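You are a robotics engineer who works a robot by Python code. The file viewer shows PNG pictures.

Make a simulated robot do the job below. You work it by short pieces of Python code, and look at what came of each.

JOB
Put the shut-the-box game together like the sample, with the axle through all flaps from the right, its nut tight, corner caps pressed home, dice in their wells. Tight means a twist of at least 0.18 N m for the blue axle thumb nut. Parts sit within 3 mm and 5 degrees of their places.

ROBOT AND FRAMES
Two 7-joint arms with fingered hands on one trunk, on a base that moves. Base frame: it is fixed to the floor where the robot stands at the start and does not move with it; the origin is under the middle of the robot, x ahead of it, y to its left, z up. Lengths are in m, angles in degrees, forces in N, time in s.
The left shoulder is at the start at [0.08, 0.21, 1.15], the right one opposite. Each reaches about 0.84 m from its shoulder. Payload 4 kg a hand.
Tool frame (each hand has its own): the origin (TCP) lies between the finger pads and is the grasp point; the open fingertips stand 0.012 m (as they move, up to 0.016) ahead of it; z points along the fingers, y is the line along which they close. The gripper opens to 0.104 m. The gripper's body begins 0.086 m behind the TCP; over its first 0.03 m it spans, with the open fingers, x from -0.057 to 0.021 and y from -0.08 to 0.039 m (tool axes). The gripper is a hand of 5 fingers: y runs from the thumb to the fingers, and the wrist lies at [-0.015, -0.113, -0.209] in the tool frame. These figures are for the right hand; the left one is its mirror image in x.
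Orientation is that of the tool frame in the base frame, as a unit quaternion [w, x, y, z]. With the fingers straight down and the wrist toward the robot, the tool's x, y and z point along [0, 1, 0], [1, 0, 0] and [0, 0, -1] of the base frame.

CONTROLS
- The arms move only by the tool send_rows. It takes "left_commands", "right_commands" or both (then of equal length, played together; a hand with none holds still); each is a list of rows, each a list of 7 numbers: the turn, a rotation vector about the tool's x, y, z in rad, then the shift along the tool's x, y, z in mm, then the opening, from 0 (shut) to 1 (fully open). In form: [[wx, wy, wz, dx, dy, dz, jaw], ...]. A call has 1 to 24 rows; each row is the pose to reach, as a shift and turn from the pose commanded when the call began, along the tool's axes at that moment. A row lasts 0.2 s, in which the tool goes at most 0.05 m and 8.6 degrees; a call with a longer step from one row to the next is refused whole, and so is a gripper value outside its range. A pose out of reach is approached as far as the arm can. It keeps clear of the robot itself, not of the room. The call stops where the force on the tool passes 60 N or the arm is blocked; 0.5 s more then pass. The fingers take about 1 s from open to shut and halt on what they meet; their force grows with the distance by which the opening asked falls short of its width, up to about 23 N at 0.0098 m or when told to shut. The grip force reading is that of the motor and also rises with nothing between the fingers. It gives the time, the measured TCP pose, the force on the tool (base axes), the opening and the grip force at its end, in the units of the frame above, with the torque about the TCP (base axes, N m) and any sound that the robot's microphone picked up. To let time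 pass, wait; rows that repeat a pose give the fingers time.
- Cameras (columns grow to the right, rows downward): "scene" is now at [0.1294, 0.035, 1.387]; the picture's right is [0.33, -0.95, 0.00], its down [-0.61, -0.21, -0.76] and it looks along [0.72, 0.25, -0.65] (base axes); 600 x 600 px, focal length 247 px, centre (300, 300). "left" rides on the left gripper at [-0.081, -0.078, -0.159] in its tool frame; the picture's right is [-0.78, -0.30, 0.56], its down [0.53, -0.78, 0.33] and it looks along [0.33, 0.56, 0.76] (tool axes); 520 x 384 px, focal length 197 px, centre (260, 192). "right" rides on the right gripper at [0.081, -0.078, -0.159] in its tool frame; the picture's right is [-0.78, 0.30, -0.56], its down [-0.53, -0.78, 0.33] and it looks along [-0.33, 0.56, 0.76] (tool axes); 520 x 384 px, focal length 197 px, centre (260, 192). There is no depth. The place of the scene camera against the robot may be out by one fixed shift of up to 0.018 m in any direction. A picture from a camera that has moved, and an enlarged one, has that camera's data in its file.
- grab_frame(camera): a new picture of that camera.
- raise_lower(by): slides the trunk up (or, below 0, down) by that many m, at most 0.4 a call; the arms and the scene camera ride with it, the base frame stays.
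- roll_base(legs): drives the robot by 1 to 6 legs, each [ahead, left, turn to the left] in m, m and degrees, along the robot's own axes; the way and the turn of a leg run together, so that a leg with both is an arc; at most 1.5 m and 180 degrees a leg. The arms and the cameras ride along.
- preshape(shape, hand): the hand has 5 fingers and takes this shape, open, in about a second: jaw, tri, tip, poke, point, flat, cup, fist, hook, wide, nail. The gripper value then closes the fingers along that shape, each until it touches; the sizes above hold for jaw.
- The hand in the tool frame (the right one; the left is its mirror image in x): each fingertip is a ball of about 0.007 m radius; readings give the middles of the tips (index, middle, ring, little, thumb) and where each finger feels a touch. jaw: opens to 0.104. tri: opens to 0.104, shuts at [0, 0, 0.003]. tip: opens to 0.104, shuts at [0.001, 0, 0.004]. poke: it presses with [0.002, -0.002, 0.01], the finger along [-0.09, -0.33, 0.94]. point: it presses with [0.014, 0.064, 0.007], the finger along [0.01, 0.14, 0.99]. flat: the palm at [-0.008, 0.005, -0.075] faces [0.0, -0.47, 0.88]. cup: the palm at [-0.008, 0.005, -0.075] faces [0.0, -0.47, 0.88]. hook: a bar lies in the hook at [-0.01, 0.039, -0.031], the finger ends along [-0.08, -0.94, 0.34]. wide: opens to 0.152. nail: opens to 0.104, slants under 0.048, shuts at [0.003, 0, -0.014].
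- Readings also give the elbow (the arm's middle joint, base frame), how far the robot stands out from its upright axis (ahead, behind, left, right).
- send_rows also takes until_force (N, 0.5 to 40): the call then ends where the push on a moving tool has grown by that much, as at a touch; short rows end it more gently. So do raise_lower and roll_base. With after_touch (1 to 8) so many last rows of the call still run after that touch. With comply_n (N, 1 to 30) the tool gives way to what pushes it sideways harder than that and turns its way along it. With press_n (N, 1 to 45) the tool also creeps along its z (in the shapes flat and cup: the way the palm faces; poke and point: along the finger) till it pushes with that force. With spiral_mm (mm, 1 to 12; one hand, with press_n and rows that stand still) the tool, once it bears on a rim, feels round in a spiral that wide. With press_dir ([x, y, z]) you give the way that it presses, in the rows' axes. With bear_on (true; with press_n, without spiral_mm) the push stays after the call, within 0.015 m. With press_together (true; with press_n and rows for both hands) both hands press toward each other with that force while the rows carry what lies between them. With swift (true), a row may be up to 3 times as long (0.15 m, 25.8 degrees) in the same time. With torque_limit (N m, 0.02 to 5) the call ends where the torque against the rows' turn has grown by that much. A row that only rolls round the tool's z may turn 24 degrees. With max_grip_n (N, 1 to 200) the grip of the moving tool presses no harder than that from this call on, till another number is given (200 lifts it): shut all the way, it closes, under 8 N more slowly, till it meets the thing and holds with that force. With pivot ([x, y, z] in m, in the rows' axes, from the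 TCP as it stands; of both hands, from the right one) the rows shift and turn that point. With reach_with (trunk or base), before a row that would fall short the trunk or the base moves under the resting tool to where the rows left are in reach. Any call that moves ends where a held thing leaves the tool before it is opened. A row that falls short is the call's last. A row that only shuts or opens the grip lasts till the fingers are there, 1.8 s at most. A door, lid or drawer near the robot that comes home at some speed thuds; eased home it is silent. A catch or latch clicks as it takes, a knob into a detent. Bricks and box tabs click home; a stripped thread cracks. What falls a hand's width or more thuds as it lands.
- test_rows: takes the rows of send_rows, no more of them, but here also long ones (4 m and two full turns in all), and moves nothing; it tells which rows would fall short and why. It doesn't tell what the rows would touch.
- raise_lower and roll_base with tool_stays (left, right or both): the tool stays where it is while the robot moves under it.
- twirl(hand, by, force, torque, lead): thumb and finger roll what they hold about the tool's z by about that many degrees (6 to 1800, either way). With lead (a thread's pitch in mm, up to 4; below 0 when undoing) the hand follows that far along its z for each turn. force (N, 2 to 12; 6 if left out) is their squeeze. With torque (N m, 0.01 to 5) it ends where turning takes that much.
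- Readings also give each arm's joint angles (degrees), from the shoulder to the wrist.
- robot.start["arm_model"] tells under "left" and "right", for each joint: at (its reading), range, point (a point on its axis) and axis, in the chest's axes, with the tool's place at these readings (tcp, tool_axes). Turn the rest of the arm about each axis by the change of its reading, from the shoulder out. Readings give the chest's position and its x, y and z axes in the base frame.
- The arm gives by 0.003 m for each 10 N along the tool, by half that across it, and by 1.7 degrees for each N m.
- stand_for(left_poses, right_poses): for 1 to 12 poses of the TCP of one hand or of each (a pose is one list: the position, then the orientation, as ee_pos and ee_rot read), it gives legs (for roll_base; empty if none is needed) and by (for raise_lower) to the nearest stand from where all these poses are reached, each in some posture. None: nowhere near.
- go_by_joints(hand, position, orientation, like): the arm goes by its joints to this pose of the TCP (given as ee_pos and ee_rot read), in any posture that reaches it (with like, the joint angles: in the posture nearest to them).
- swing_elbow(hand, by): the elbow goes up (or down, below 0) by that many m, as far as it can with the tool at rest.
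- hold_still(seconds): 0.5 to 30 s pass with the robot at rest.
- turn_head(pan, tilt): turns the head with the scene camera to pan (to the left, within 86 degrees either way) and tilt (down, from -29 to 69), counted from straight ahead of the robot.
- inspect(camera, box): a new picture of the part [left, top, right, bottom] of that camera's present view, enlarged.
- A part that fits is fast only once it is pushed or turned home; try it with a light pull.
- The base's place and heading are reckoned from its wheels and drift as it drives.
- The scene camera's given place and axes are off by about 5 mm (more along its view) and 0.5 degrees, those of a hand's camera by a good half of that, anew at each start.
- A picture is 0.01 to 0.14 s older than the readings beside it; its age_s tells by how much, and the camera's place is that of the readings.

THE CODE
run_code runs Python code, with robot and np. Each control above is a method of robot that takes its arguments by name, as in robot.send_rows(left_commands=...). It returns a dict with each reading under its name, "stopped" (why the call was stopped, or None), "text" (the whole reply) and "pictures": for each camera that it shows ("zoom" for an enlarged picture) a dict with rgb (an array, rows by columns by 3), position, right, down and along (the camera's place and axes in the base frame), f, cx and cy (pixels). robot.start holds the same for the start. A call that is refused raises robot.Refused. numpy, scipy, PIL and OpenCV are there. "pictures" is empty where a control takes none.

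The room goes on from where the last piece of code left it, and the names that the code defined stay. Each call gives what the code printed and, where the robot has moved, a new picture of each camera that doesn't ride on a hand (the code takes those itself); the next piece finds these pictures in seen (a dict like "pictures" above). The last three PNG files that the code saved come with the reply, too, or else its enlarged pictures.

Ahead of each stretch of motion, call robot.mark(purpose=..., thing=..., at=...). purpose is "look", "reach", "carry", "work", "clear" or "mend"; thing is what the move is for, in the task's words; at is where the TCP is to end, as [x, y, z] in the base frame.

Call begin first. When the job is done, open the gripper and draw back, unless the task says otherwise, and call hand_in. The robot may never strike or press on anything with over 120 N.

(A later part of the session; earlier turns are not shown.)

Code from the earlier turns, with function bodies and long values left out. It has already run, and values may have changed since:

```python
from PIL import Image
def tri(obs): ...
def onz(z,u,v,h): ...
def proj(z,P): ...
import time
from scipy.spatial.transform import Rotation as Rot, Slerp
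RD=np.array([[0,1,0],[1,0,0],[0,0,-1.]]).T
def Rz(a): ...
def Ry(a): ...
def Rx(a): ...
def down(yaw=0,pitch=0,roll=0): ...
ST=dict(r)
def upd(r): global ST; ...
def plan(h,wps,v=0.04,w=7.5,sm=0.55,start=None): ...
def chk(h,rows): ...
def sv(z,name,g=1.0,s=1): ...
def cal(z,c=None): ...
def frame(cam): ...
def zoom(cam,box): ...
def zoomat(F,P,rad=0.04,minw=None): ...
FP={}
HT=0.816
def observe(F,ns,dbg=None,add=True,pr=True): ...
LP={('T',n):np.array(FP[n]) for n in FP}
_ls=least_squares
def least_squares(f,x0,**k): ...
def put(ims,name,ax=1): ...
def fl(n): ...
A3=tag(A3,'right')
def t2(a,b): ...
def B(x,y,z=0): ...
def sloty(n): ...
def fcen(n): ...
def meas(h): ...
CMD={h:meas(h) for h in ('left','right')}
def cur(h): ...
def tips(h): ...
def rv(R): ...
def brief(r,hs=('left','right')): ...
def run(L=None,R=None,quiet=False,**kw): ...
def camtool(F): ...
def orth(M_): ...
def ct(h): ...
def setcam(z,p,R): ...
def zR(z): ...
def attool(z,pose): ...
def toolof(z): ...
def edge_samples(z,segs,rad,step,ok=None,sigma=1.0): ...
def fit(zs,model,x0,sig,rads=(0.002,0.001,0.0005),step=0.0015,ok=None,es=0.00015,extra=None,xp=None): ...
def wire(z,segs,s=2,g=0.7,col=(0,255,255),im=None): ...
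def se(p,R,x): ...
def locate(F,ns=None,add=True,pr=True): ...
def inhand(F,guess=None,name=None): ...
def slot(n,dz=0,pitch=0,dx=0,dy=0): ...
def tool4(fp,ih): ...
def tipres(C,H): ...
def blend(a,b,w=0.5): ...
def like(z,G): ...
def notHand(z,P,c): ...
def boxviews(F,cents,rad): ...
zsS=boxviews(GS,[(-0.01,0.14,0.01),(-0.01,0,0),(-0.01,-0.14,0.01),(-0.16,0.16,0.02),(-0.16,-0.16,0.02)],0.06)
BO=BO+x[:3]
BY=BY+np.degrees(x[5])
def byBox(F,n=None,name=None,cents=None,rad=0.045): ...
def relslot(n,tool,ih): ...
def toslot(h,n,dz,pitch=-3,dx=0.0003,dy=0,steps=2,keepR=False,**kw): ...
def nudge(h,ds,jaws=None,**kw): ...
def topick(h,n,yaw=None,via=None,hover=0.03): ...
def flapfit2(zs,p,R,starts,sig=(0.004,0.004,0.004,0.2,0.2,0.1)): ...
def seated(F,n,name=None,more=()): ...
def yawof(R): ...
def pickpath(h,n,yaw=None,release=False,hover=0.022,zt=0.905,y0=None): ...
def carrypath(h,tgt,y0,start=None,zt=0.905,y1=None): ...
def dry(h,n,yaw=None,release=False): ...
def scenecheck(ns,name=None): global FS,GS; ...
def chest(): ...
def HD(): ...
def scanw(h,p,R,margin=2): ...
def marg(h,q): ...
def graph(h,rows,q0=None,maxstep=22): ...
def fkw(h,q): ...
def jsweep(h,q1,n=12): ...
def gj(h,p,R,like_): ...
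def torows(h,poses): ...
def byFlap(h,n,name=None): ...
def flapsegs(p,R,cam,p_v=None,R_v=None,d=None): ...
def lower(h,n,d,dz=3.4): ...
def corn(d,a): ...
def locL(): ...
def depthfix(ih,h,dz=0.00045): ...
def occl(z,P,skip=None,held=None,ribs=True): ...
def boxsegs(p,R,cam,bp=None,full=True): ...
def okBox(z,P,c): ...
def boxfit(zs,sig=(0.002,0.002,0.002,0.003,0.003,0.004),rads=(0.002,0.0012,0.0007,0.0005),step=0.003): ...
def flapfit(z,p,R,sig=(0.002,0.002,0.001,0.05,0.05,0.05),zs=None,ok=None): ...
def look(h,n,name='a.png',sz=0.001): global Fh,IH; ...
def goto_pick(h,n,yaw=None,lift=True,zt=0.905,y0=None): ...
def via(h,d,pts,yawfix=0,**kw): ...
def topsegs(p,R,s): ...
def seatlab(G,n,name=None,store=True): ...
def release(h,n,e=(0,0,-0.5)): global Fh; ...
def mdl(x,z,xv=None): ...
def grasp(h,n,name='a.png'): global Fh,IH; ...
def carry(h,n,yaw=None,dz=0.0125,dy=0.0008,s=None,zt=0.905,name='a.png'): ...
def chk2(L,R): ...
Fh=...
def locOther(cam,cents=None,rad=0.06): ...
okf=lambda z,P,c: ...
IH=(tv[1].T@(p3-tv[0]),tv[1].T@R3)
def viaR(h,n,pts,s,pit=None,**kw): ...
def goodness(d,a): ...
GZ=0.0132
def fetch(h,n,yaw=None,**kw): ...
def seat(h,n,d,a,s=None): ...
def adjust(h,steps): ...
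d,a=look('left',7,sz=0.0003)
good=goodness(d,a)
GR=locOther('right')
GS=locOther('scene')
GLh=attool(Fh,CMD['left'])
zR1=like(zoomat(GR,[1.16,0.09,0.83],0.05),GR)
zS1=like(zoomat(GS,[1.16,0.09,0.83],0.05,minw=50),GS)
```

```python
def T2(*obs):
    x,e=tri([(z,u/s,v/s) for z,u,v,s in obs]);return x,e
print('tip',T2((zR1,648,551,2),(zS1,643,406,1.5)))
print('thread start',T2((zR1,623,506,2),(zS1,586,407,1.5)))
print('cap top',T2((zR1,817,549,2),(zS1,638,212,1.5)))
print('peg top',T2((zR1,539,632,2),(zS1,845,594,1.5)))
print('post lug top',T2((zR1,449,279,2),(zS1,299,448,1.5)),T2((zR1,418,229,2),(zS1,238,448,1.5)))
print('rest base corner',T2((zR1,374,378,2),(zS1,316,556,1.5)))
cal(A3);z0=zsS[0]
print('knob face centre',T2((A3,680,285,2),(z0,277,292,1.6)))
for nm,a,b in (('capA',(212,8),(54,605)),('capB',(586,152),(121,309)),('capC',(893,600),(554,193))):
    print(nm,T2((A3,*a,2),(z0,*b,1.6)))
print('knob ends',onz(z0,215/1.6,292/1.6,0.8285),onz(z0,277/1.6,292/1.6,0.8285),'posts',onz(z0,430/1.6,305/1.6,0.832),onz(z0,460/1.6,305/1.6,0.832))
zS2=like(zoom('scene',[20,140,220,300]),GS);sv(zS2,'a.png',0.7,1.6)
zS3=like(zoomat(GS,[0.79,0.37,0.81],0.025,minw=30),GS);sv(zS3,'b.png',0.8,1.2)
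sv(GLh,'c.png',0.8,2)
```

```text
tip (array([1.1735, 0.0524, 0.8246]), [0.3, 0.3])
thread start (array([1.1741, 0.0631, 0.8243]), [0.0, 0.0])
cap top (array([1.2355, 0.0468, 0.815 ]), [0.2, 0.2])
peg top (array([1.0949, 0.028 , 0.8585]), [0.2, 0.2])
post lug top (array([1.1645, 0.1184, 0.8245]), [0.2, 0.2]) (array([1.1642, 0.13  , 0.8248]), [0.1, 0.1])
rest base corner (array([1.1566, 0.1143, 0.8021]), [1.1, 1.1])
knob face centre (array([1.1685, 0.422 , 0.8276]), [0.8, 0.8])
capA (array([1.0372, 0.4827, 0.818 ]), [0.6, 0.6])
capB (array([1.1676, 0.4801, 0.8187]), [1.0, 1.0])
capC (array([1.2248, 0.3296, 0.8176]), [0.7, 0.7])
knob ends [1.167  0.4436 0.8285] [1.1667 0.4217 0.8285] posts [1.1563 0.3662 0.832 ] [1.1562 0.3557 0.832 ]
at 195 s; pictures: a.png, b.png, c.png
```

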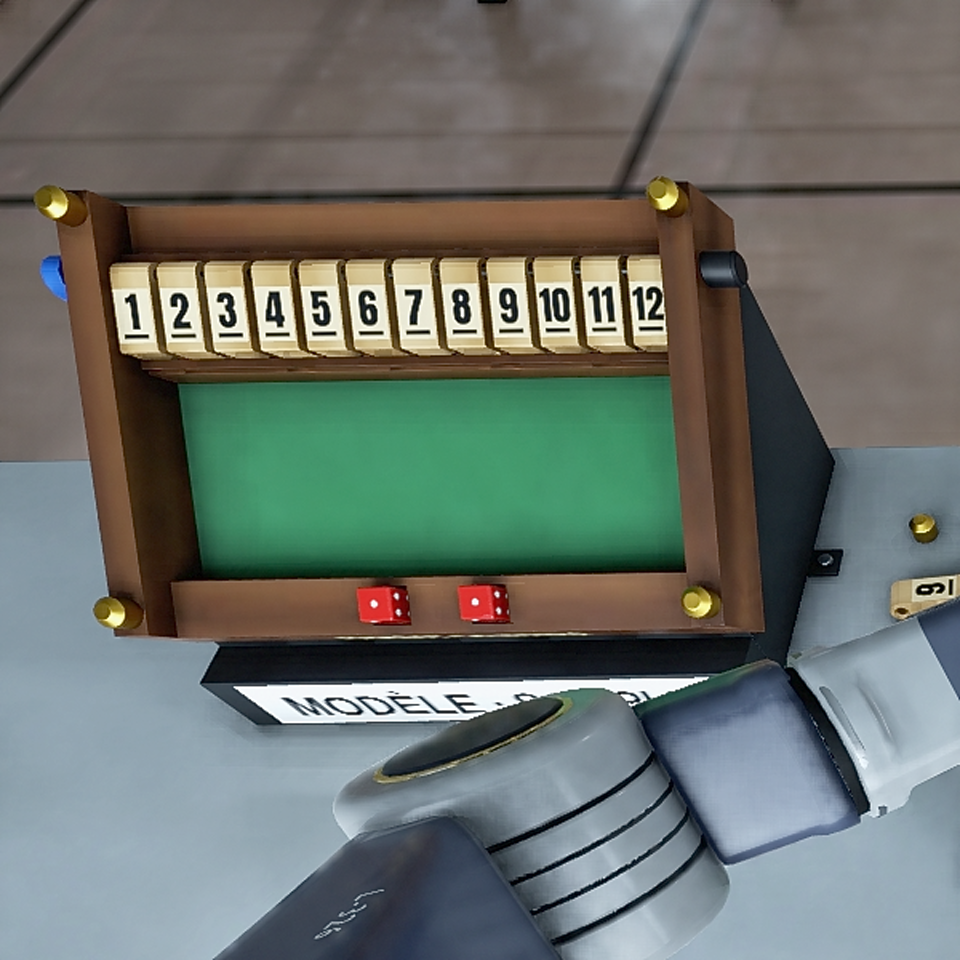

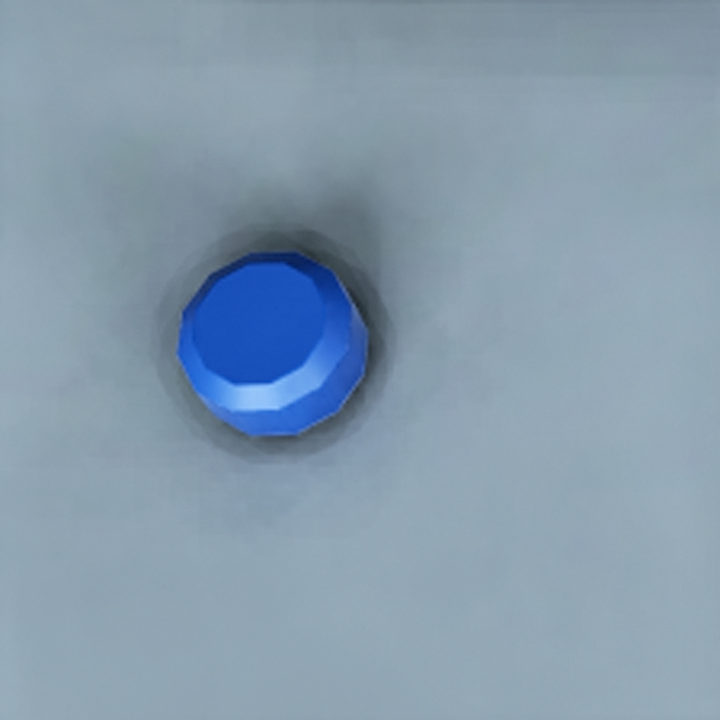

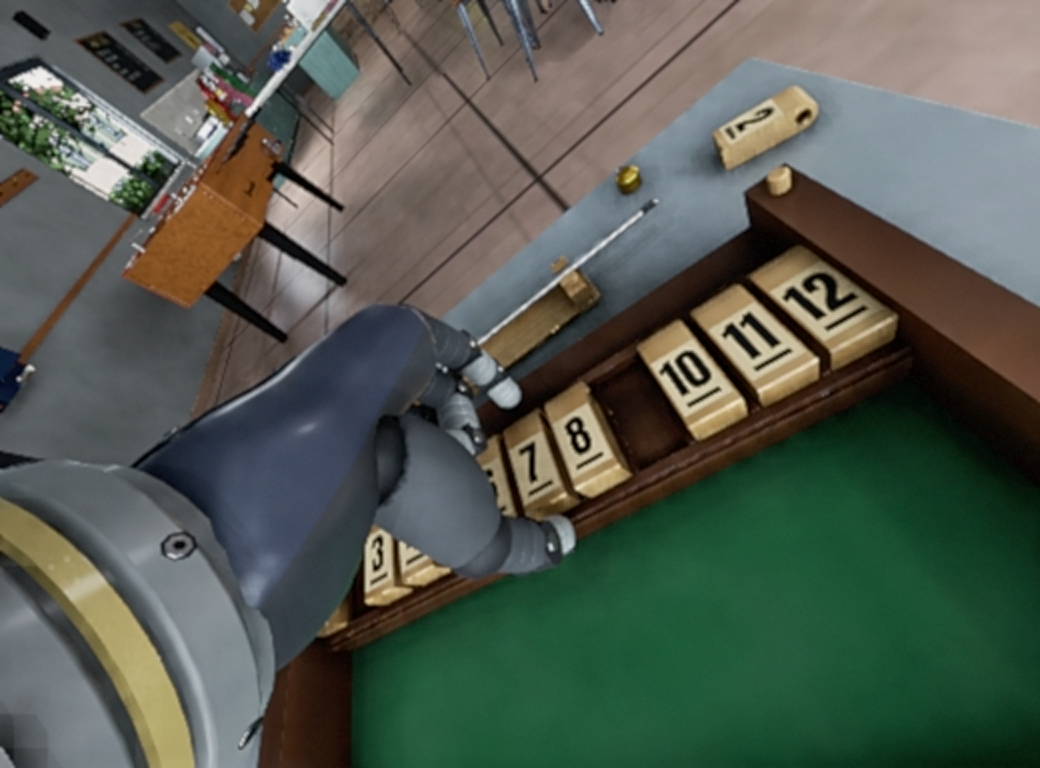

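```python
ZT=HT-0.016
print('stand corners',onz(zS2,834/1.6,462/1.6,ZT),onz(zS2,272/1.6,722/1.6,ZT),'bracket',onz(zS2,843/1.6,575/1.6,ZT))
uv=np.array([(47,199),(660,190),(697,601),(107,611)])/1.6
M4=np.array([(0.115,0.17,0),(0.115,-0.17,0),(-0.115,-0.17,0),(-0.115,0.17,0)])
s=_ls(lambda x:(proj(zS2,x[:3]+M4@Rot.from_rotvec(x[3:]).as_matrix().T)-uv).ravel(),[1.1,0.75,0.97,0,-0.6,0])
SR=Rot.from_rotvec(s.x[3:]).as_matrix();print('sample cap tops',s.x[:3]+M4@SR.T,np.degrees(s.x[3:]),np.abs(s.fun).max())
print('nut top',onz(zS3,258/1.2,323/1.2,ZT+0.014),'top dia',np.linalg.norm(onz(zS3,192/1.2,323/1.2,ZT+0.014)-onz(zS3,324/1.2,323/1.2,ZT+0.014)),'dia',np.linalg.norm(onz(zS3,178/1.2,345/1.2,ZT+0.010)-onz(zS3,350/1.2,320/1.2,ZT+0.010)))
CH_OVR=[None]
def chest(): return np.array(ST['chest position']) if CH_OVR[0] is None else np.array(CH_OVR[0])
def best(h,p,R,branch=True):
    S=[q for q in scanw(h,p,R,0) if not branch or (q[1]>0 and q[2]<10 and q[5]<0)]
    if not S: return None
    q=max(S,key=lambda q:marg(h,q));return round(float(marg(h,q))),q.round(0).astype(int)
def tiltR(yaw,a,pitch=0): return Rz(yaw)@Ry(-pitch)@Rx(a)@RD   # a>0: fingers point to the left of down, wrist to the right
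CH_OVR[0]=[0.553,0.30,1.25]
print('9 L',best('left',fcen(9)+[0,0,0.814],down(96.7)),'R',best('right',fcen(9)+[0,0,0.814],down(96.7)))
for a in (0,15,20,25): print('2 R',a,best('right',fcen(2)+[0,0,0.814],tiltR(-107,a)),best('right',slot(2)[0],tiltR(-3,a)))
print('axle pick',best('right',[1.172,0.26,0.827],down(0)))
for pt in (10,20,30): print('axle ins',pt,[best('right',[1.05,y,0.84],Rz(-3)@Ry(-pt)@down(180)) for y in (-0.2,-0.04)])
for pt in (10,20,30): print('knob',pt,[best('right',[1.05,y,0.84],Rz(-3)@Ry(-pt)@Rx(a)@down(180)) for y,a in ((-0.22,0),(-0.22,20),(0.005,30),(0.005,45))])
for y in (-135,-90,-45,0,45,90,135,180): print('nut pick',y,best('left',[0.79,0.375,0.808],tiltR(y,40)))
for pt in (-45,0,45): print('nut place',pt,best('left',[1.081,0.39,0.84],tiltR(-3,-50,pt)))
print('caps',best('left',[1.225,0.33,0.81],down(0)),best('right',[1.2355,0.047,0.81],down(0)),best('left',[1.168,0.48,0.81],down(0)),best('left',[0.885,0.38,0.865],down(0)),best('right',[0.865,0.04,0.865],down(0)))
CH_OVR[0]=None
```

```text
stand corners [1.2472 0.5643 0.8005] [1.0133 0.8925 0.8005] bracket [1.1349 0.537  0.8005]
sample cap tops [[1.2061 0.9094 1.0374]
 [1.2142 0.5695 1.033 ]
 [1.0255 0.5667 0.9016]
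 [1.0174 0.9066 0.906 ]] [  1.1342 -34.8582   1.0933] 1.0838531288027866
nut top [0.7944 0.3851 0.8145] top dia 0.018794446500359104 dia 0.02438822395908877
9 L (27, array([   3,   74, -119,   42,   77,  -88,  145])) R None
2 R 0 None (44, array([   8,   64, -102,   78,   27,  -71,   91]))
2 R 15 (23, array([ -3,  53,   3,  25, -42, -80, 121])) (55, array([ 22,  49, -92,  84,  16, -60,  83]))
2 R 20 (30, array([ -4,  48,   3,  32, -44, -79, 123])) (59, array([ 26,  42, -88,  85,  14, -56,  78]))
2 R 25 (36, array([ -5,  44,   4,  38, -47, -77, 126])) (61, array([ 30,  35, -84,  86,  13, -52,  71]))
axle pick (55, array([ 11,  61, -90,  57,  31, -54,  64]))
axle ins 10 [None, (4, array([  34,   73, -101,   43,   92,  -96, -168]))]
axle ins 20 [(12, array([  40,   57,  -34,   34,   22, -103,  160])), (11, array([  43,   74, -104,   58,   89,  -86, -161]))]
axle ins 30 [(14, array([  43,   48,  -24,   50,   15, -101,  157])), (17, array([  49,   80, -114,   71,   91,  -71, -155]))]
knob 10 [None, None, (13, array([  31,   80, -134,   32,  147,  -91,  159])), (6, array([  26,   70, -133,    8,  155, -107,  141]))]
knob 20 [(15, array([  39,   60,  -30,   28,   19, -100,  156])), None, (13, array([  39,   85, -134,   49,  145,  -75,  159])), (24, array([  40,   75, -120,   33,  140,  -90,  144]))]
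knob 30 [(16, array([ 44,  50, -26,  46,  17, -99, 156])), (19, array([  49,   78, -128,   21,  132,  -82,  137])), (12, array([  46,   87, -131,   62,  138,  -62,  160])), (29, array([  49,   76, -117,   47,  134,  -78,  143]))]
nut pick -135 (4, array([ 100,   51, -143,  110,   88,  -47, -139]))
nut pick -90 None
nut pick -45 (0, array([  -5,   51, -147,  111,    0, -112,   93]))
nut pick 0 (11, array([ -29,   69, -134,   95,   63, -104,  131]))
nut pick 45 (16, array([ -22,   72, -130,   79,   91,  -99,  140]))
nut pick 90 (18, array([  -5,   72, -127,   72,  110,  -95,  154]))
nut pick 135 (7, array([  11,   79, -139,   78,  138,  -73,  165]))
nut pick 180 (13, array([  69,   41, -114,   93,   90,  -88, -159]))
nut place -45 (48, array([ 36,  55, -81,  50,  96, -66,  34]))
nut place 0 (60, array([ 40,  16, -39,  75,  63, -55,  -6]))
nut place 45 (53, array([ 16,   6,  -4,  60, 111, -58, -88]))
caps (35, array([-20,  47,   6,  37, -18, -49,  23])) (38, array([  8,  45,  -6,  40,   8, -49,  -6])) (64, array([ 37,  50, -82,  66,  27, -50,  40])) (21, array([  52,   47, -126,  123,    0,  -88,   87])) (8, array([  98,   71, -139,  129,    5,  -49,   68]))
at 195 s; pictures: none, as the robot has not moved
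```

```python
bp=np.array(ST['robot x, y, heading']);DW=np.array([0.55-bp[0],0.30-bp[1],0]);print(bp,DW)
p0,R0=CMD['left'];tl=np.array([1.10,0.44,0.905])-DW
Ll=plan('left',[(p0+[0,0,0.035],R0,0.6,0.022),(p0+(tl-p0)*0.2+[0,0,0.045],down(15),0.62),(p0+(tl-p0)*0.6+[0,0,0.02],down(57),0.62),(tl,down(96.7),0.62)])
Rr=plan('right',[(np.array([1.06,-0.16,0.96])-DW,down(-10),0.62)],v=0.02,w=4)
c_=chk2(Ll,Rr);print(len(Ll),len(Rr),c_[0])
if 'every' in c_[0]:
    robot.mark(purpose='reach',thing='flap 9',at=[float(v) for v in fcen(9)+[0,0,0.814]])
    r=run(L=Ll,R=Rr)
    print(ST['left_elbow'],ST['right_elbow'],ST['stands out'])
    GS=locOther('scene');zN=like(zoom('scene',[215,295,275,355]),GS);zD=like(zoom('scene',[305,300,365,360]),GS);sv(zD,'a.png',0.8,1.5)
    zE=like(zoom('scene',[200,200,380,380]),GS);sv(zE,'b.png',0.8,1.5)
```

```text
[ 0.426   0.1992 -0.9   ] [0.124  0.1008 0.    ]
17 12 every row is in reach
left p [0.9746 0.3394 0.9049] err [-1.4  0.2 -0.1] [ 0.13 -0.22 -0.05] F [-0.2, 0.2, 0.0] T [0.01, 0.0, -0.03] w 0.0646 g 0.0 q [   7   66  -77   55   39 -115  139]
right p [ 0.935  -0.2629  0.9604] err [-1.  -2.1  0.4] [-0.05  0.41 -0.07] F [-0.2, -0.3, -0.1] T [-0.02, 0.05, -0.01] w 0.0666 g 0.1 q [  77   96 -113   87   79  -33   29]
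   None ['clock: 199.9', "left joints allow a turn about the tool's z of: [130.0, -50.0]", "right joints allow a turn about the tool's z of: [160.0, 0.0]"]
[0.7811, 0.4552, 1.1259] [0.5472, -0.3089, 1.2928] [0.598, 0.27, 0.335, 0.564]
scene [-0.2  0.1  0. ] 1381 1015 0.07
at 200 s; pictures: scene, a.png, b.png
```

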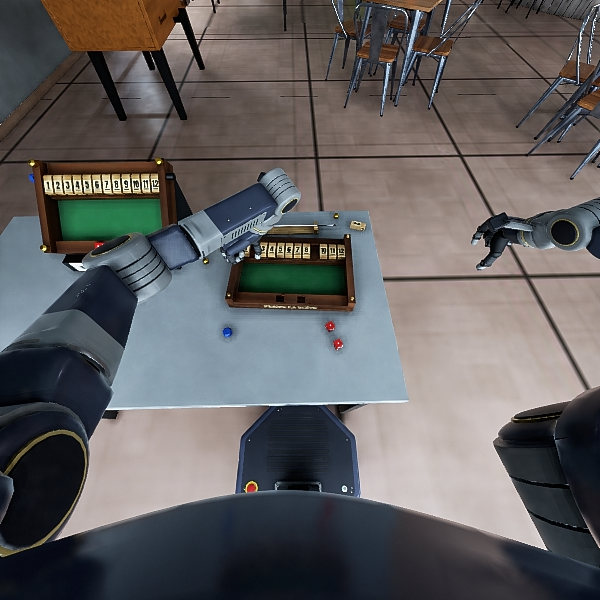

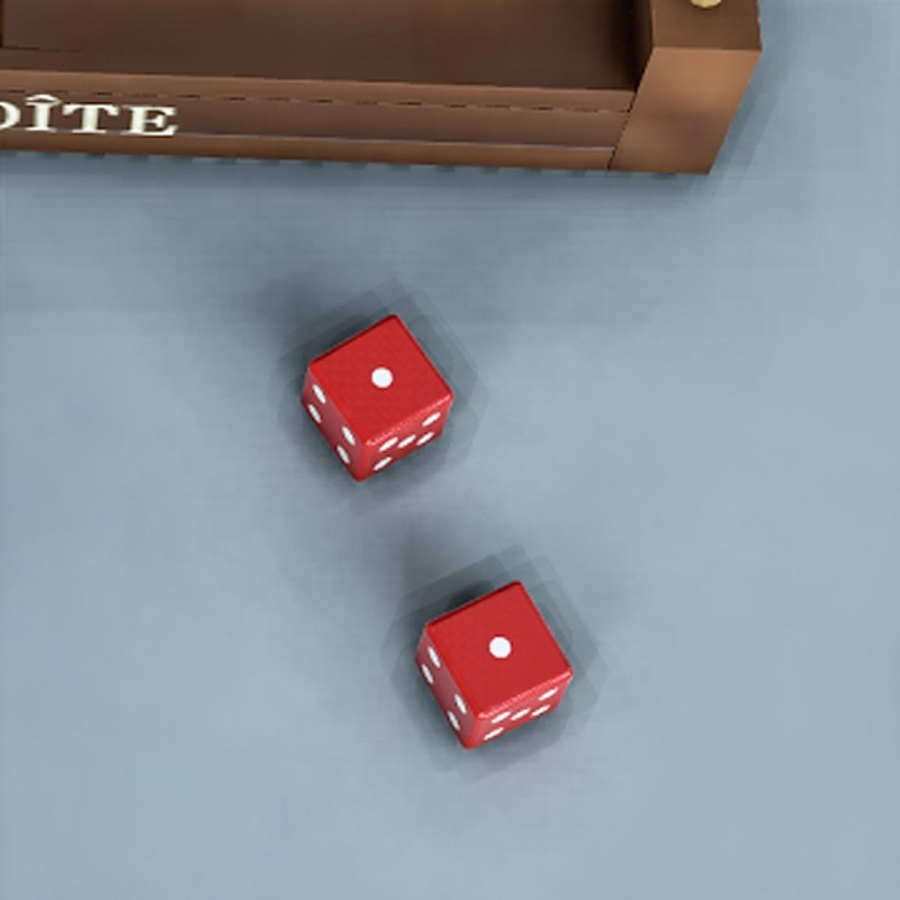

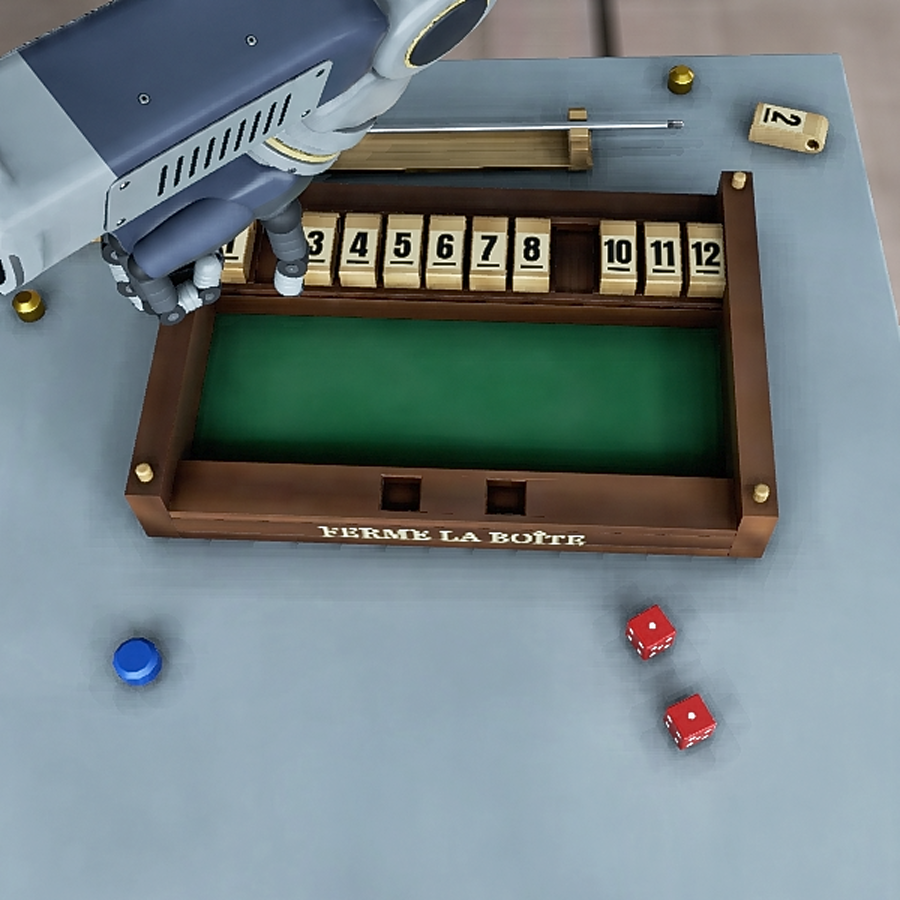

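```python
lg=Rz(-bp[2])@DW
r=upd(robot.roll_base(legs=[[float(lg[0]),float(lg[1]),0]]))
for h in CMD: CMD[h]=meas(h)
brief(r);print(ST['robot x, y, heading'],ST['chest position'])
FS=frame('scene');z=zoomat(FS,B(-0.08,0,0),0.22)
Image.fromarray(wire(z,boxsegs(BO,Rz(BY),None),s=1.6)).save('a.png')
```

```text
left p [1.0989 0.4385 0.9044] err [0. 0. 0.] [0. 0. 0.] F [-1.0, 0.5, -0.9] T [0.0, 0.0, -0.01] w 0.0646 g 0.0 q [   7   66  -77   55   39 -115  139]
right p [ 1.0563 -0.1626  0.9605] err [0. 0. 0.] [0. 0. 0.] F [0.0, -0.2, -0.4] T [-0.02, -0.01, 0.02] w 0.0666 g 0.0 q [  77   96 -113   87   79  -33   29]
   None ['clock: 201.9']
[0.548, 0.2983, -1.1] [0.5529, 0.2989, 1.2533]
at 202 s; pictures: scene, a.png
```

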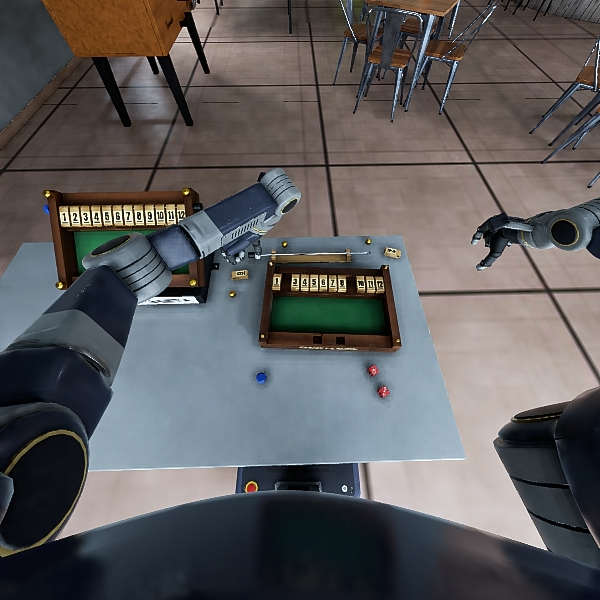

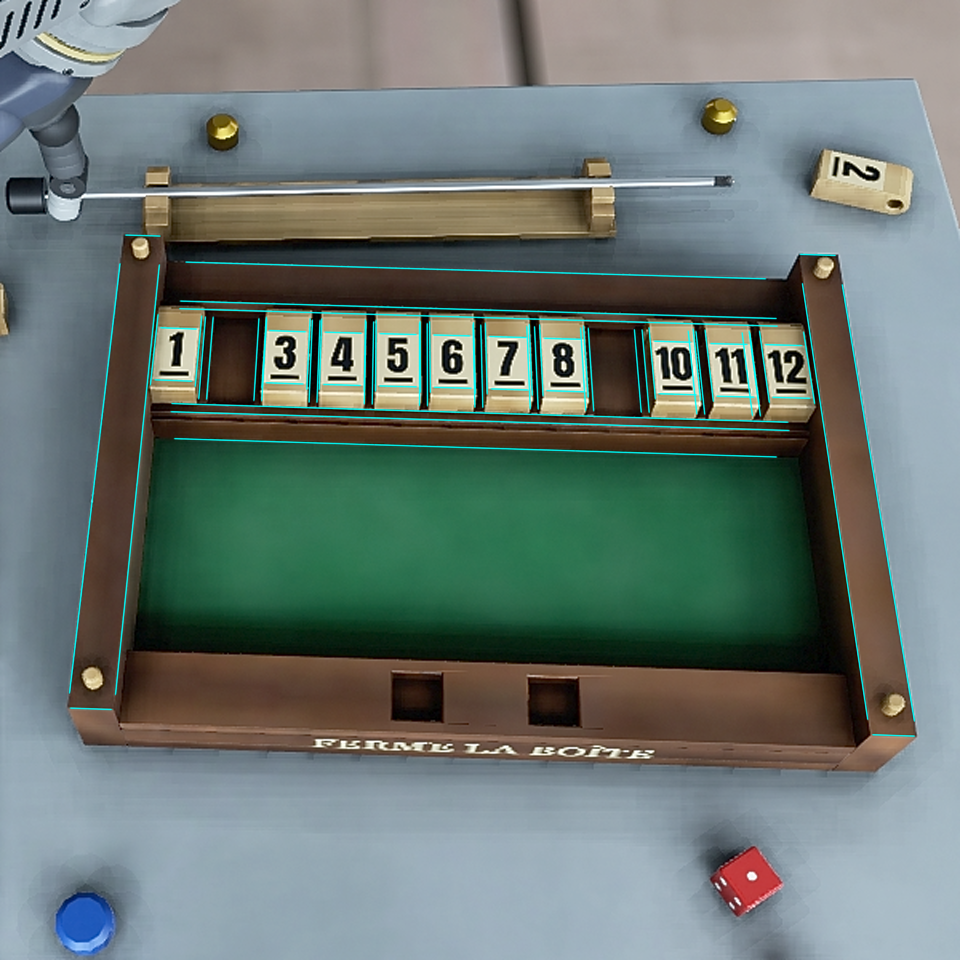

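```python
ONT=[2,9]
def locS(): return byBox(frame('scene'),cents=[(-0.01,0.12,0.01),(-0.01,-0.12,0),(-0.16,0.16,0.02),(-0.16,-0.16,0.02)],rad=0.06)
GS=locS();o=observe(GS,[2,9],add=False)
FLf=frame('left');o2=observe(FLf,[9],add=False);sv(FLf,'b.png',0.8,1.5)
for n in o: FP[n]=o[n];LP[('T',n)]=o[n].copy()
c=fcen(9);tp=c+[0,0,ZT+GZ+0.022]
rows=plan('left',[(c+[0,0,0.875],down(FP[9][2]),0.62),(tp,down(FP[9][2]),0.62,0.03)])
g=(c+[0,0,ZT+GZ],down(FP[9][2]),0.3);b=carrypath('left',(slot(9,0.02)[0],down(BY)),FP[9][2],start=g)
print(len(rows),len(b),chk('left',rows+[g]+b))
```

```text
by box scene [ 0.5 -0.7  0.1] [0.04 0.04 0.05] 1316 965 0.07
scene 2 d [ 0.03 -0.48 -0.02] len 30.0 wid 20.1 e 0.95 
scene 9 d [ 0.39 -0.26 -0.1 ] len 29.9 wid 20.2 e 0.73 
left 9 d [-0.45  1.91 -0.07] len 30.0 wid 19.9 e 0.10 
4 19 every row is in reach
at 202 s; pictures: scene, b.png
```

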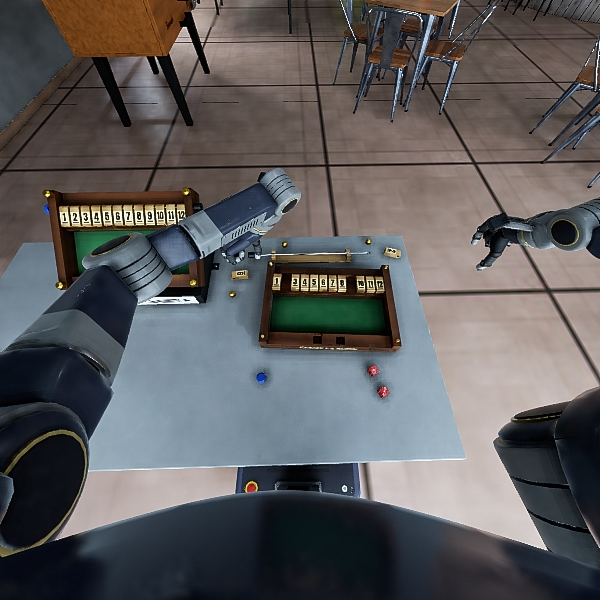

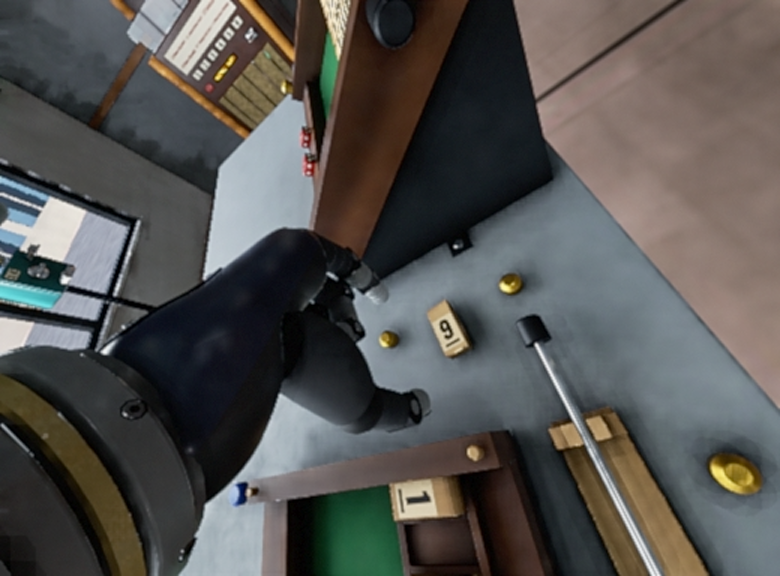

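```python
GLv=byBox(FLf,cents=[(-0.018,0.15,0.01),(-0.16,0.17,0.02),(0.03,0.15,0.01)],rad=0.05)
V9={k:like(zoomat(GLv,P,0.025,minw=40),GLv) for k,P in dict(A=[1.037,0.483,0.81],B=[1.168,0.48,0.81],C=[1.225,0.33,0.81],K=[1.171,0.435,0.8245]).items()}
CMD['left']=blend(toolof(GLv),CMD['left'],0.3)
rows=plan('left',[(c+[0,0,0.875],down(FP[9][2]),0.62),(tp,down(FP[9][2]),0.62,0.03)])
robot.mark(purpose='reach',thing='flap 9',at=[float(v) for v in g[0]])
r=run(L=rows)
if grasp('left',9,'b.png'): d,a=carry('left',9,dz=0.020,name='c.png')
```

```text
by box left [ 0.7 -1.6  0.2] [ 0.02 -0.02  0.21] 127 111 0.051
left p [1.1066 0.4688 0.8348] err [ 0.   0.  -0.9] [0.23 0.01 0.02] F [0.7, -0.3, 0.2] T [0.03, -0.04, 0.0] w 0.0646 g 0.0 q [   8   60  -79   48   35 -105  136]
   None ['clock: 203.1', "left joints allow a turn about the tool's z of: [120.0, -40.0]"]
by flap 9 [1.  1.7 0.8] [-0.01 -0.01 -0.05] 201 193 | vs cmd [-0.1 -0.8 -0.4] [ 0.32 -0.13 -0.16]
left p [1.1041 0.4693 0.8124] err [-2.4 -0.5 -1.3] [-0.07  0.06  0.02] F [0.1, -1.5, 1.2] T [-0.04, 0.01, 0.02] w 0.0465 g 5.7 q [   8   59  -80   45   36 -101  136]
   None ['clock: 205.1', 'left_touch: [[0.0005, 0.0248, 0.0061], -, -, -, [0.0006, -0.0273, 0.0035]]', "left joints allow a turn about the tool's z of: [130.0, -40.0]"]
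in hand [-0.6  0.4  5.7] [-0.18 -1.04 -0.05] 145 137 0.05
19 every row is in reach
left p [1.0492 0.1347 0.8658] err [-0.1  1.4  2. ] [-0.11  0.1   0.22] F [1.3, -0.8, -0.2] T [-0.02, 0.0, -0.02] w 0.0456 g 5.7 q [-11  66 -95  67  26 -69  95]
   None ['clock: 210.3', 'left_touch: [[0.0003, 0.0254, 0.0048], -, -, -, [-0.0002, -0.0271, 0.0035]]', "left joints allow a turn about the tool's z of: [60.0, -70.0]"]
by box left [ 1.6 -1.9 -2.8] [0.01 0.14 0.16] 164 122 0.098
in hand [-1.   0.2  5.7] [0.46 0.52 0.01] 187 186 0.026
flap 9 vs bed: d mm [ 2.35 -0.35 20.06] roll,pitch,yaw [-4.49 -3.15 -0.05]
  bottom corners (y,z) FL FR RL RR [(10.0, 17.9), (-12.0, 19.6), (10.0, 20.2), (-11.9, 21.9)]
at 210 s; pictures: scene, b.png, c.png
```

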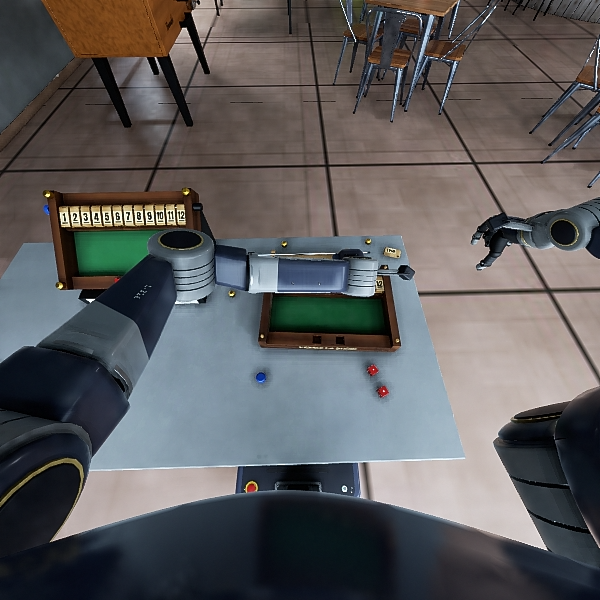

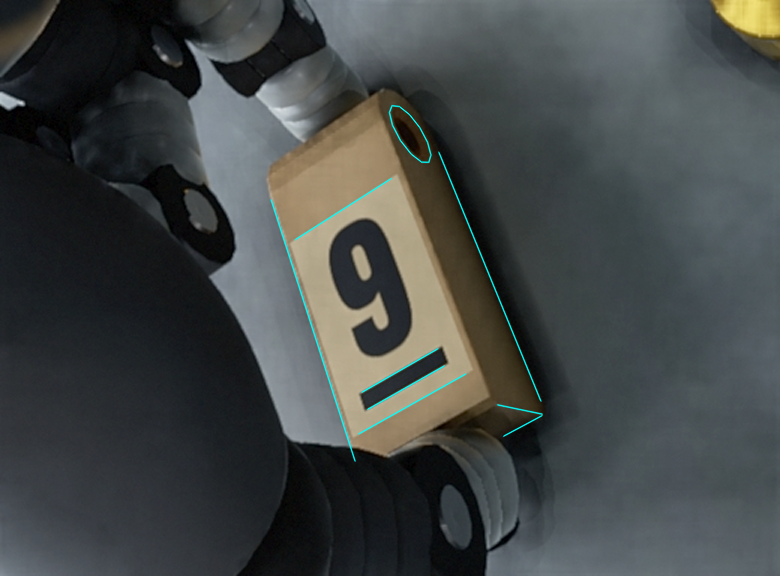

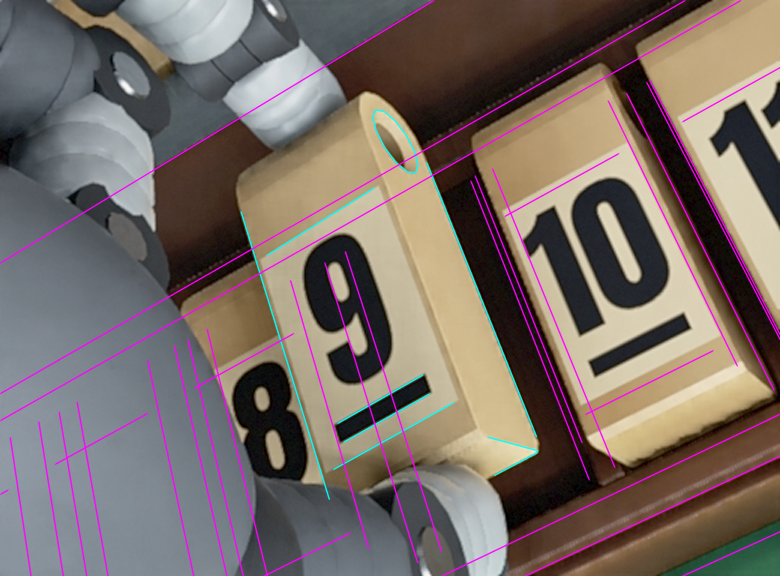

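```python
def byBox(F,n=None,name=None,cents=None,rad=0.045,multi=True):
    if cents is None:
        s=1 if F['cam']=='right' else -1;y=sloty(n)
        cents=[(-0.018,np.clip(y+s*d,-0.15,0.15),0.005) for d in (0.035,0.10,0.17)]
        cents=[c for i,c in enumerate(cents) if i==0 or abs(c[1]-cents[i-1][1])>0.025]
        if len(cents)<3: cents.append((-0.12,s*0.15,0.02))
    zs=boxviews(F,cents,rad);p,R=BO.copy(),Rz(BY);E=np.array(boxsegs(np.zeros(3),np.eye(3),None));best=None
    def model(x,z,xv=None):
        pp,RR=se(p,R,x);return E@RR.T+pp
    starts=[np.zeros(6)]+([np.r_[s_,0,0,0] for s_ in np.array([(1,1,0),(1,-1,0),(-1,1,0),(-1,-1,0)])*0.0014] if multi else [])
    for i,x0 in enumerate(starts):
        x,inf=fit(zs,model,x0,(0.002,0.002,0.0015,0.002,0.002,0.003),rads=(0.0025,0.0015,0.0008,0.0005) if i==0 else (0.0012,0.0008,0.0005),step=0.003,ok=okBox,xp=np.zeros(6))
        if best is None or inf['inl']>best[1]['inl']: best=(x,inf)
    x,inf=best;p,R=se(p,R,x)
    D=Rz(BY)@R.T;G=setcam(F,BO+D@(F['position']-p),D@zR(F))
    print('by box',F['cam'],((G['position']-F['position'])*1000).round(1),rv(D).round(2),inf['n'],inf['inl'],inf['med'])
    if name: Image.fromarray(wire(zs[0],boxsegs(p,R,None),g=0.55)).save(name)
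    return G
t=time.time();d,a=look('left',9);print(time.time()-t)
```

```text
by box left [-1.2 -1.4 -1.1] [ 0.   -0.1   0.12] 501 400 0.057
in hand [-1.   0.2  5.7] [ 0.44  0.5  -0.02] 176 175 0.019
flap 9 vs bed: d mm [ 0.21 -0.15 22.18] roll,pitch,yaw [-4.5  -3.41 -0.12]
  bottom corners (y,z) FL FR RL RR [(10.2, 19.9), (-11.8, 21.6), (10.2, 22.4), (-11.7, 24.2)]
13.755834817886353
at 210 s; pictures: a.png
```

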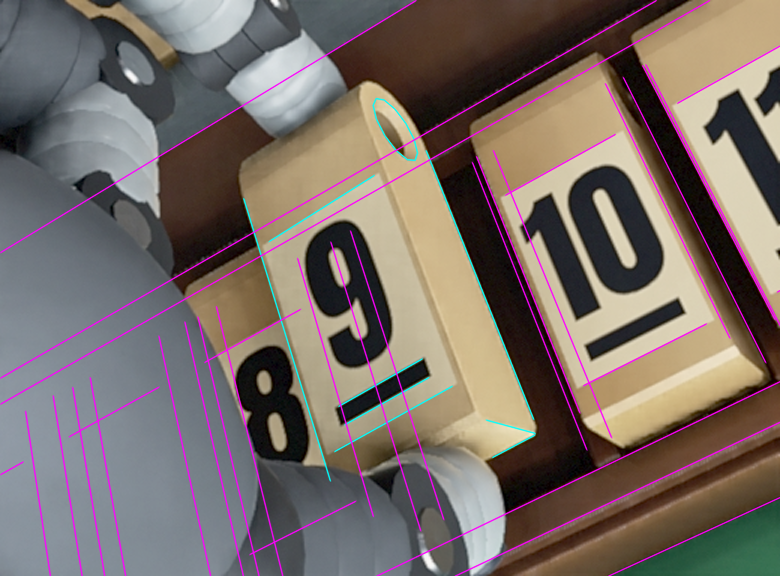

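```python
import inspect
d,a,good=seat('left',9,d,a)
print(d*1000,a,good)
```

```text
left p [1.0485 0.1376 0.8486] err [-1.1  2.1  1.1] [-0.34  0.08  0.03] F [0.3, 0.4, -0.1] T [-0.01, 0.0, 0.01] w 0.0456 g 6.0 q [-11  63 -97  66  22 -67  98]
   None ['clock: 212.6', 'left_touch: [[0.0001, 0.0251, 0.0042], -, -, -, [0.0002, -0.0274, 0.002]]', "left joints allow a turn about the tool's z of: [60.0, -70.0]"]
by box left [-0.5 -0.6 -0.9] [ 0.03 -0.16 -0.02] 609 481 0.081
in hand [-1.2  0.2  5.6] [0.53 0.48 0.35] 204 203 0.024
flap 9 vs bed: d mm [0.6  0.94 4.34] roll,pitch,yaw [-5.05 -5.12  0.24]
  bottom corners (y,z) FL FR RL RR [(11.0, 1.2), (-10.9, 3.1), (11.3, 5.0), (-10.6, 7.0)]
good
[0.5979 0.9435 4.3383] [-5.0458 -5.1164  0.2416] True
at 213 s; pictures: scene, a.png
```

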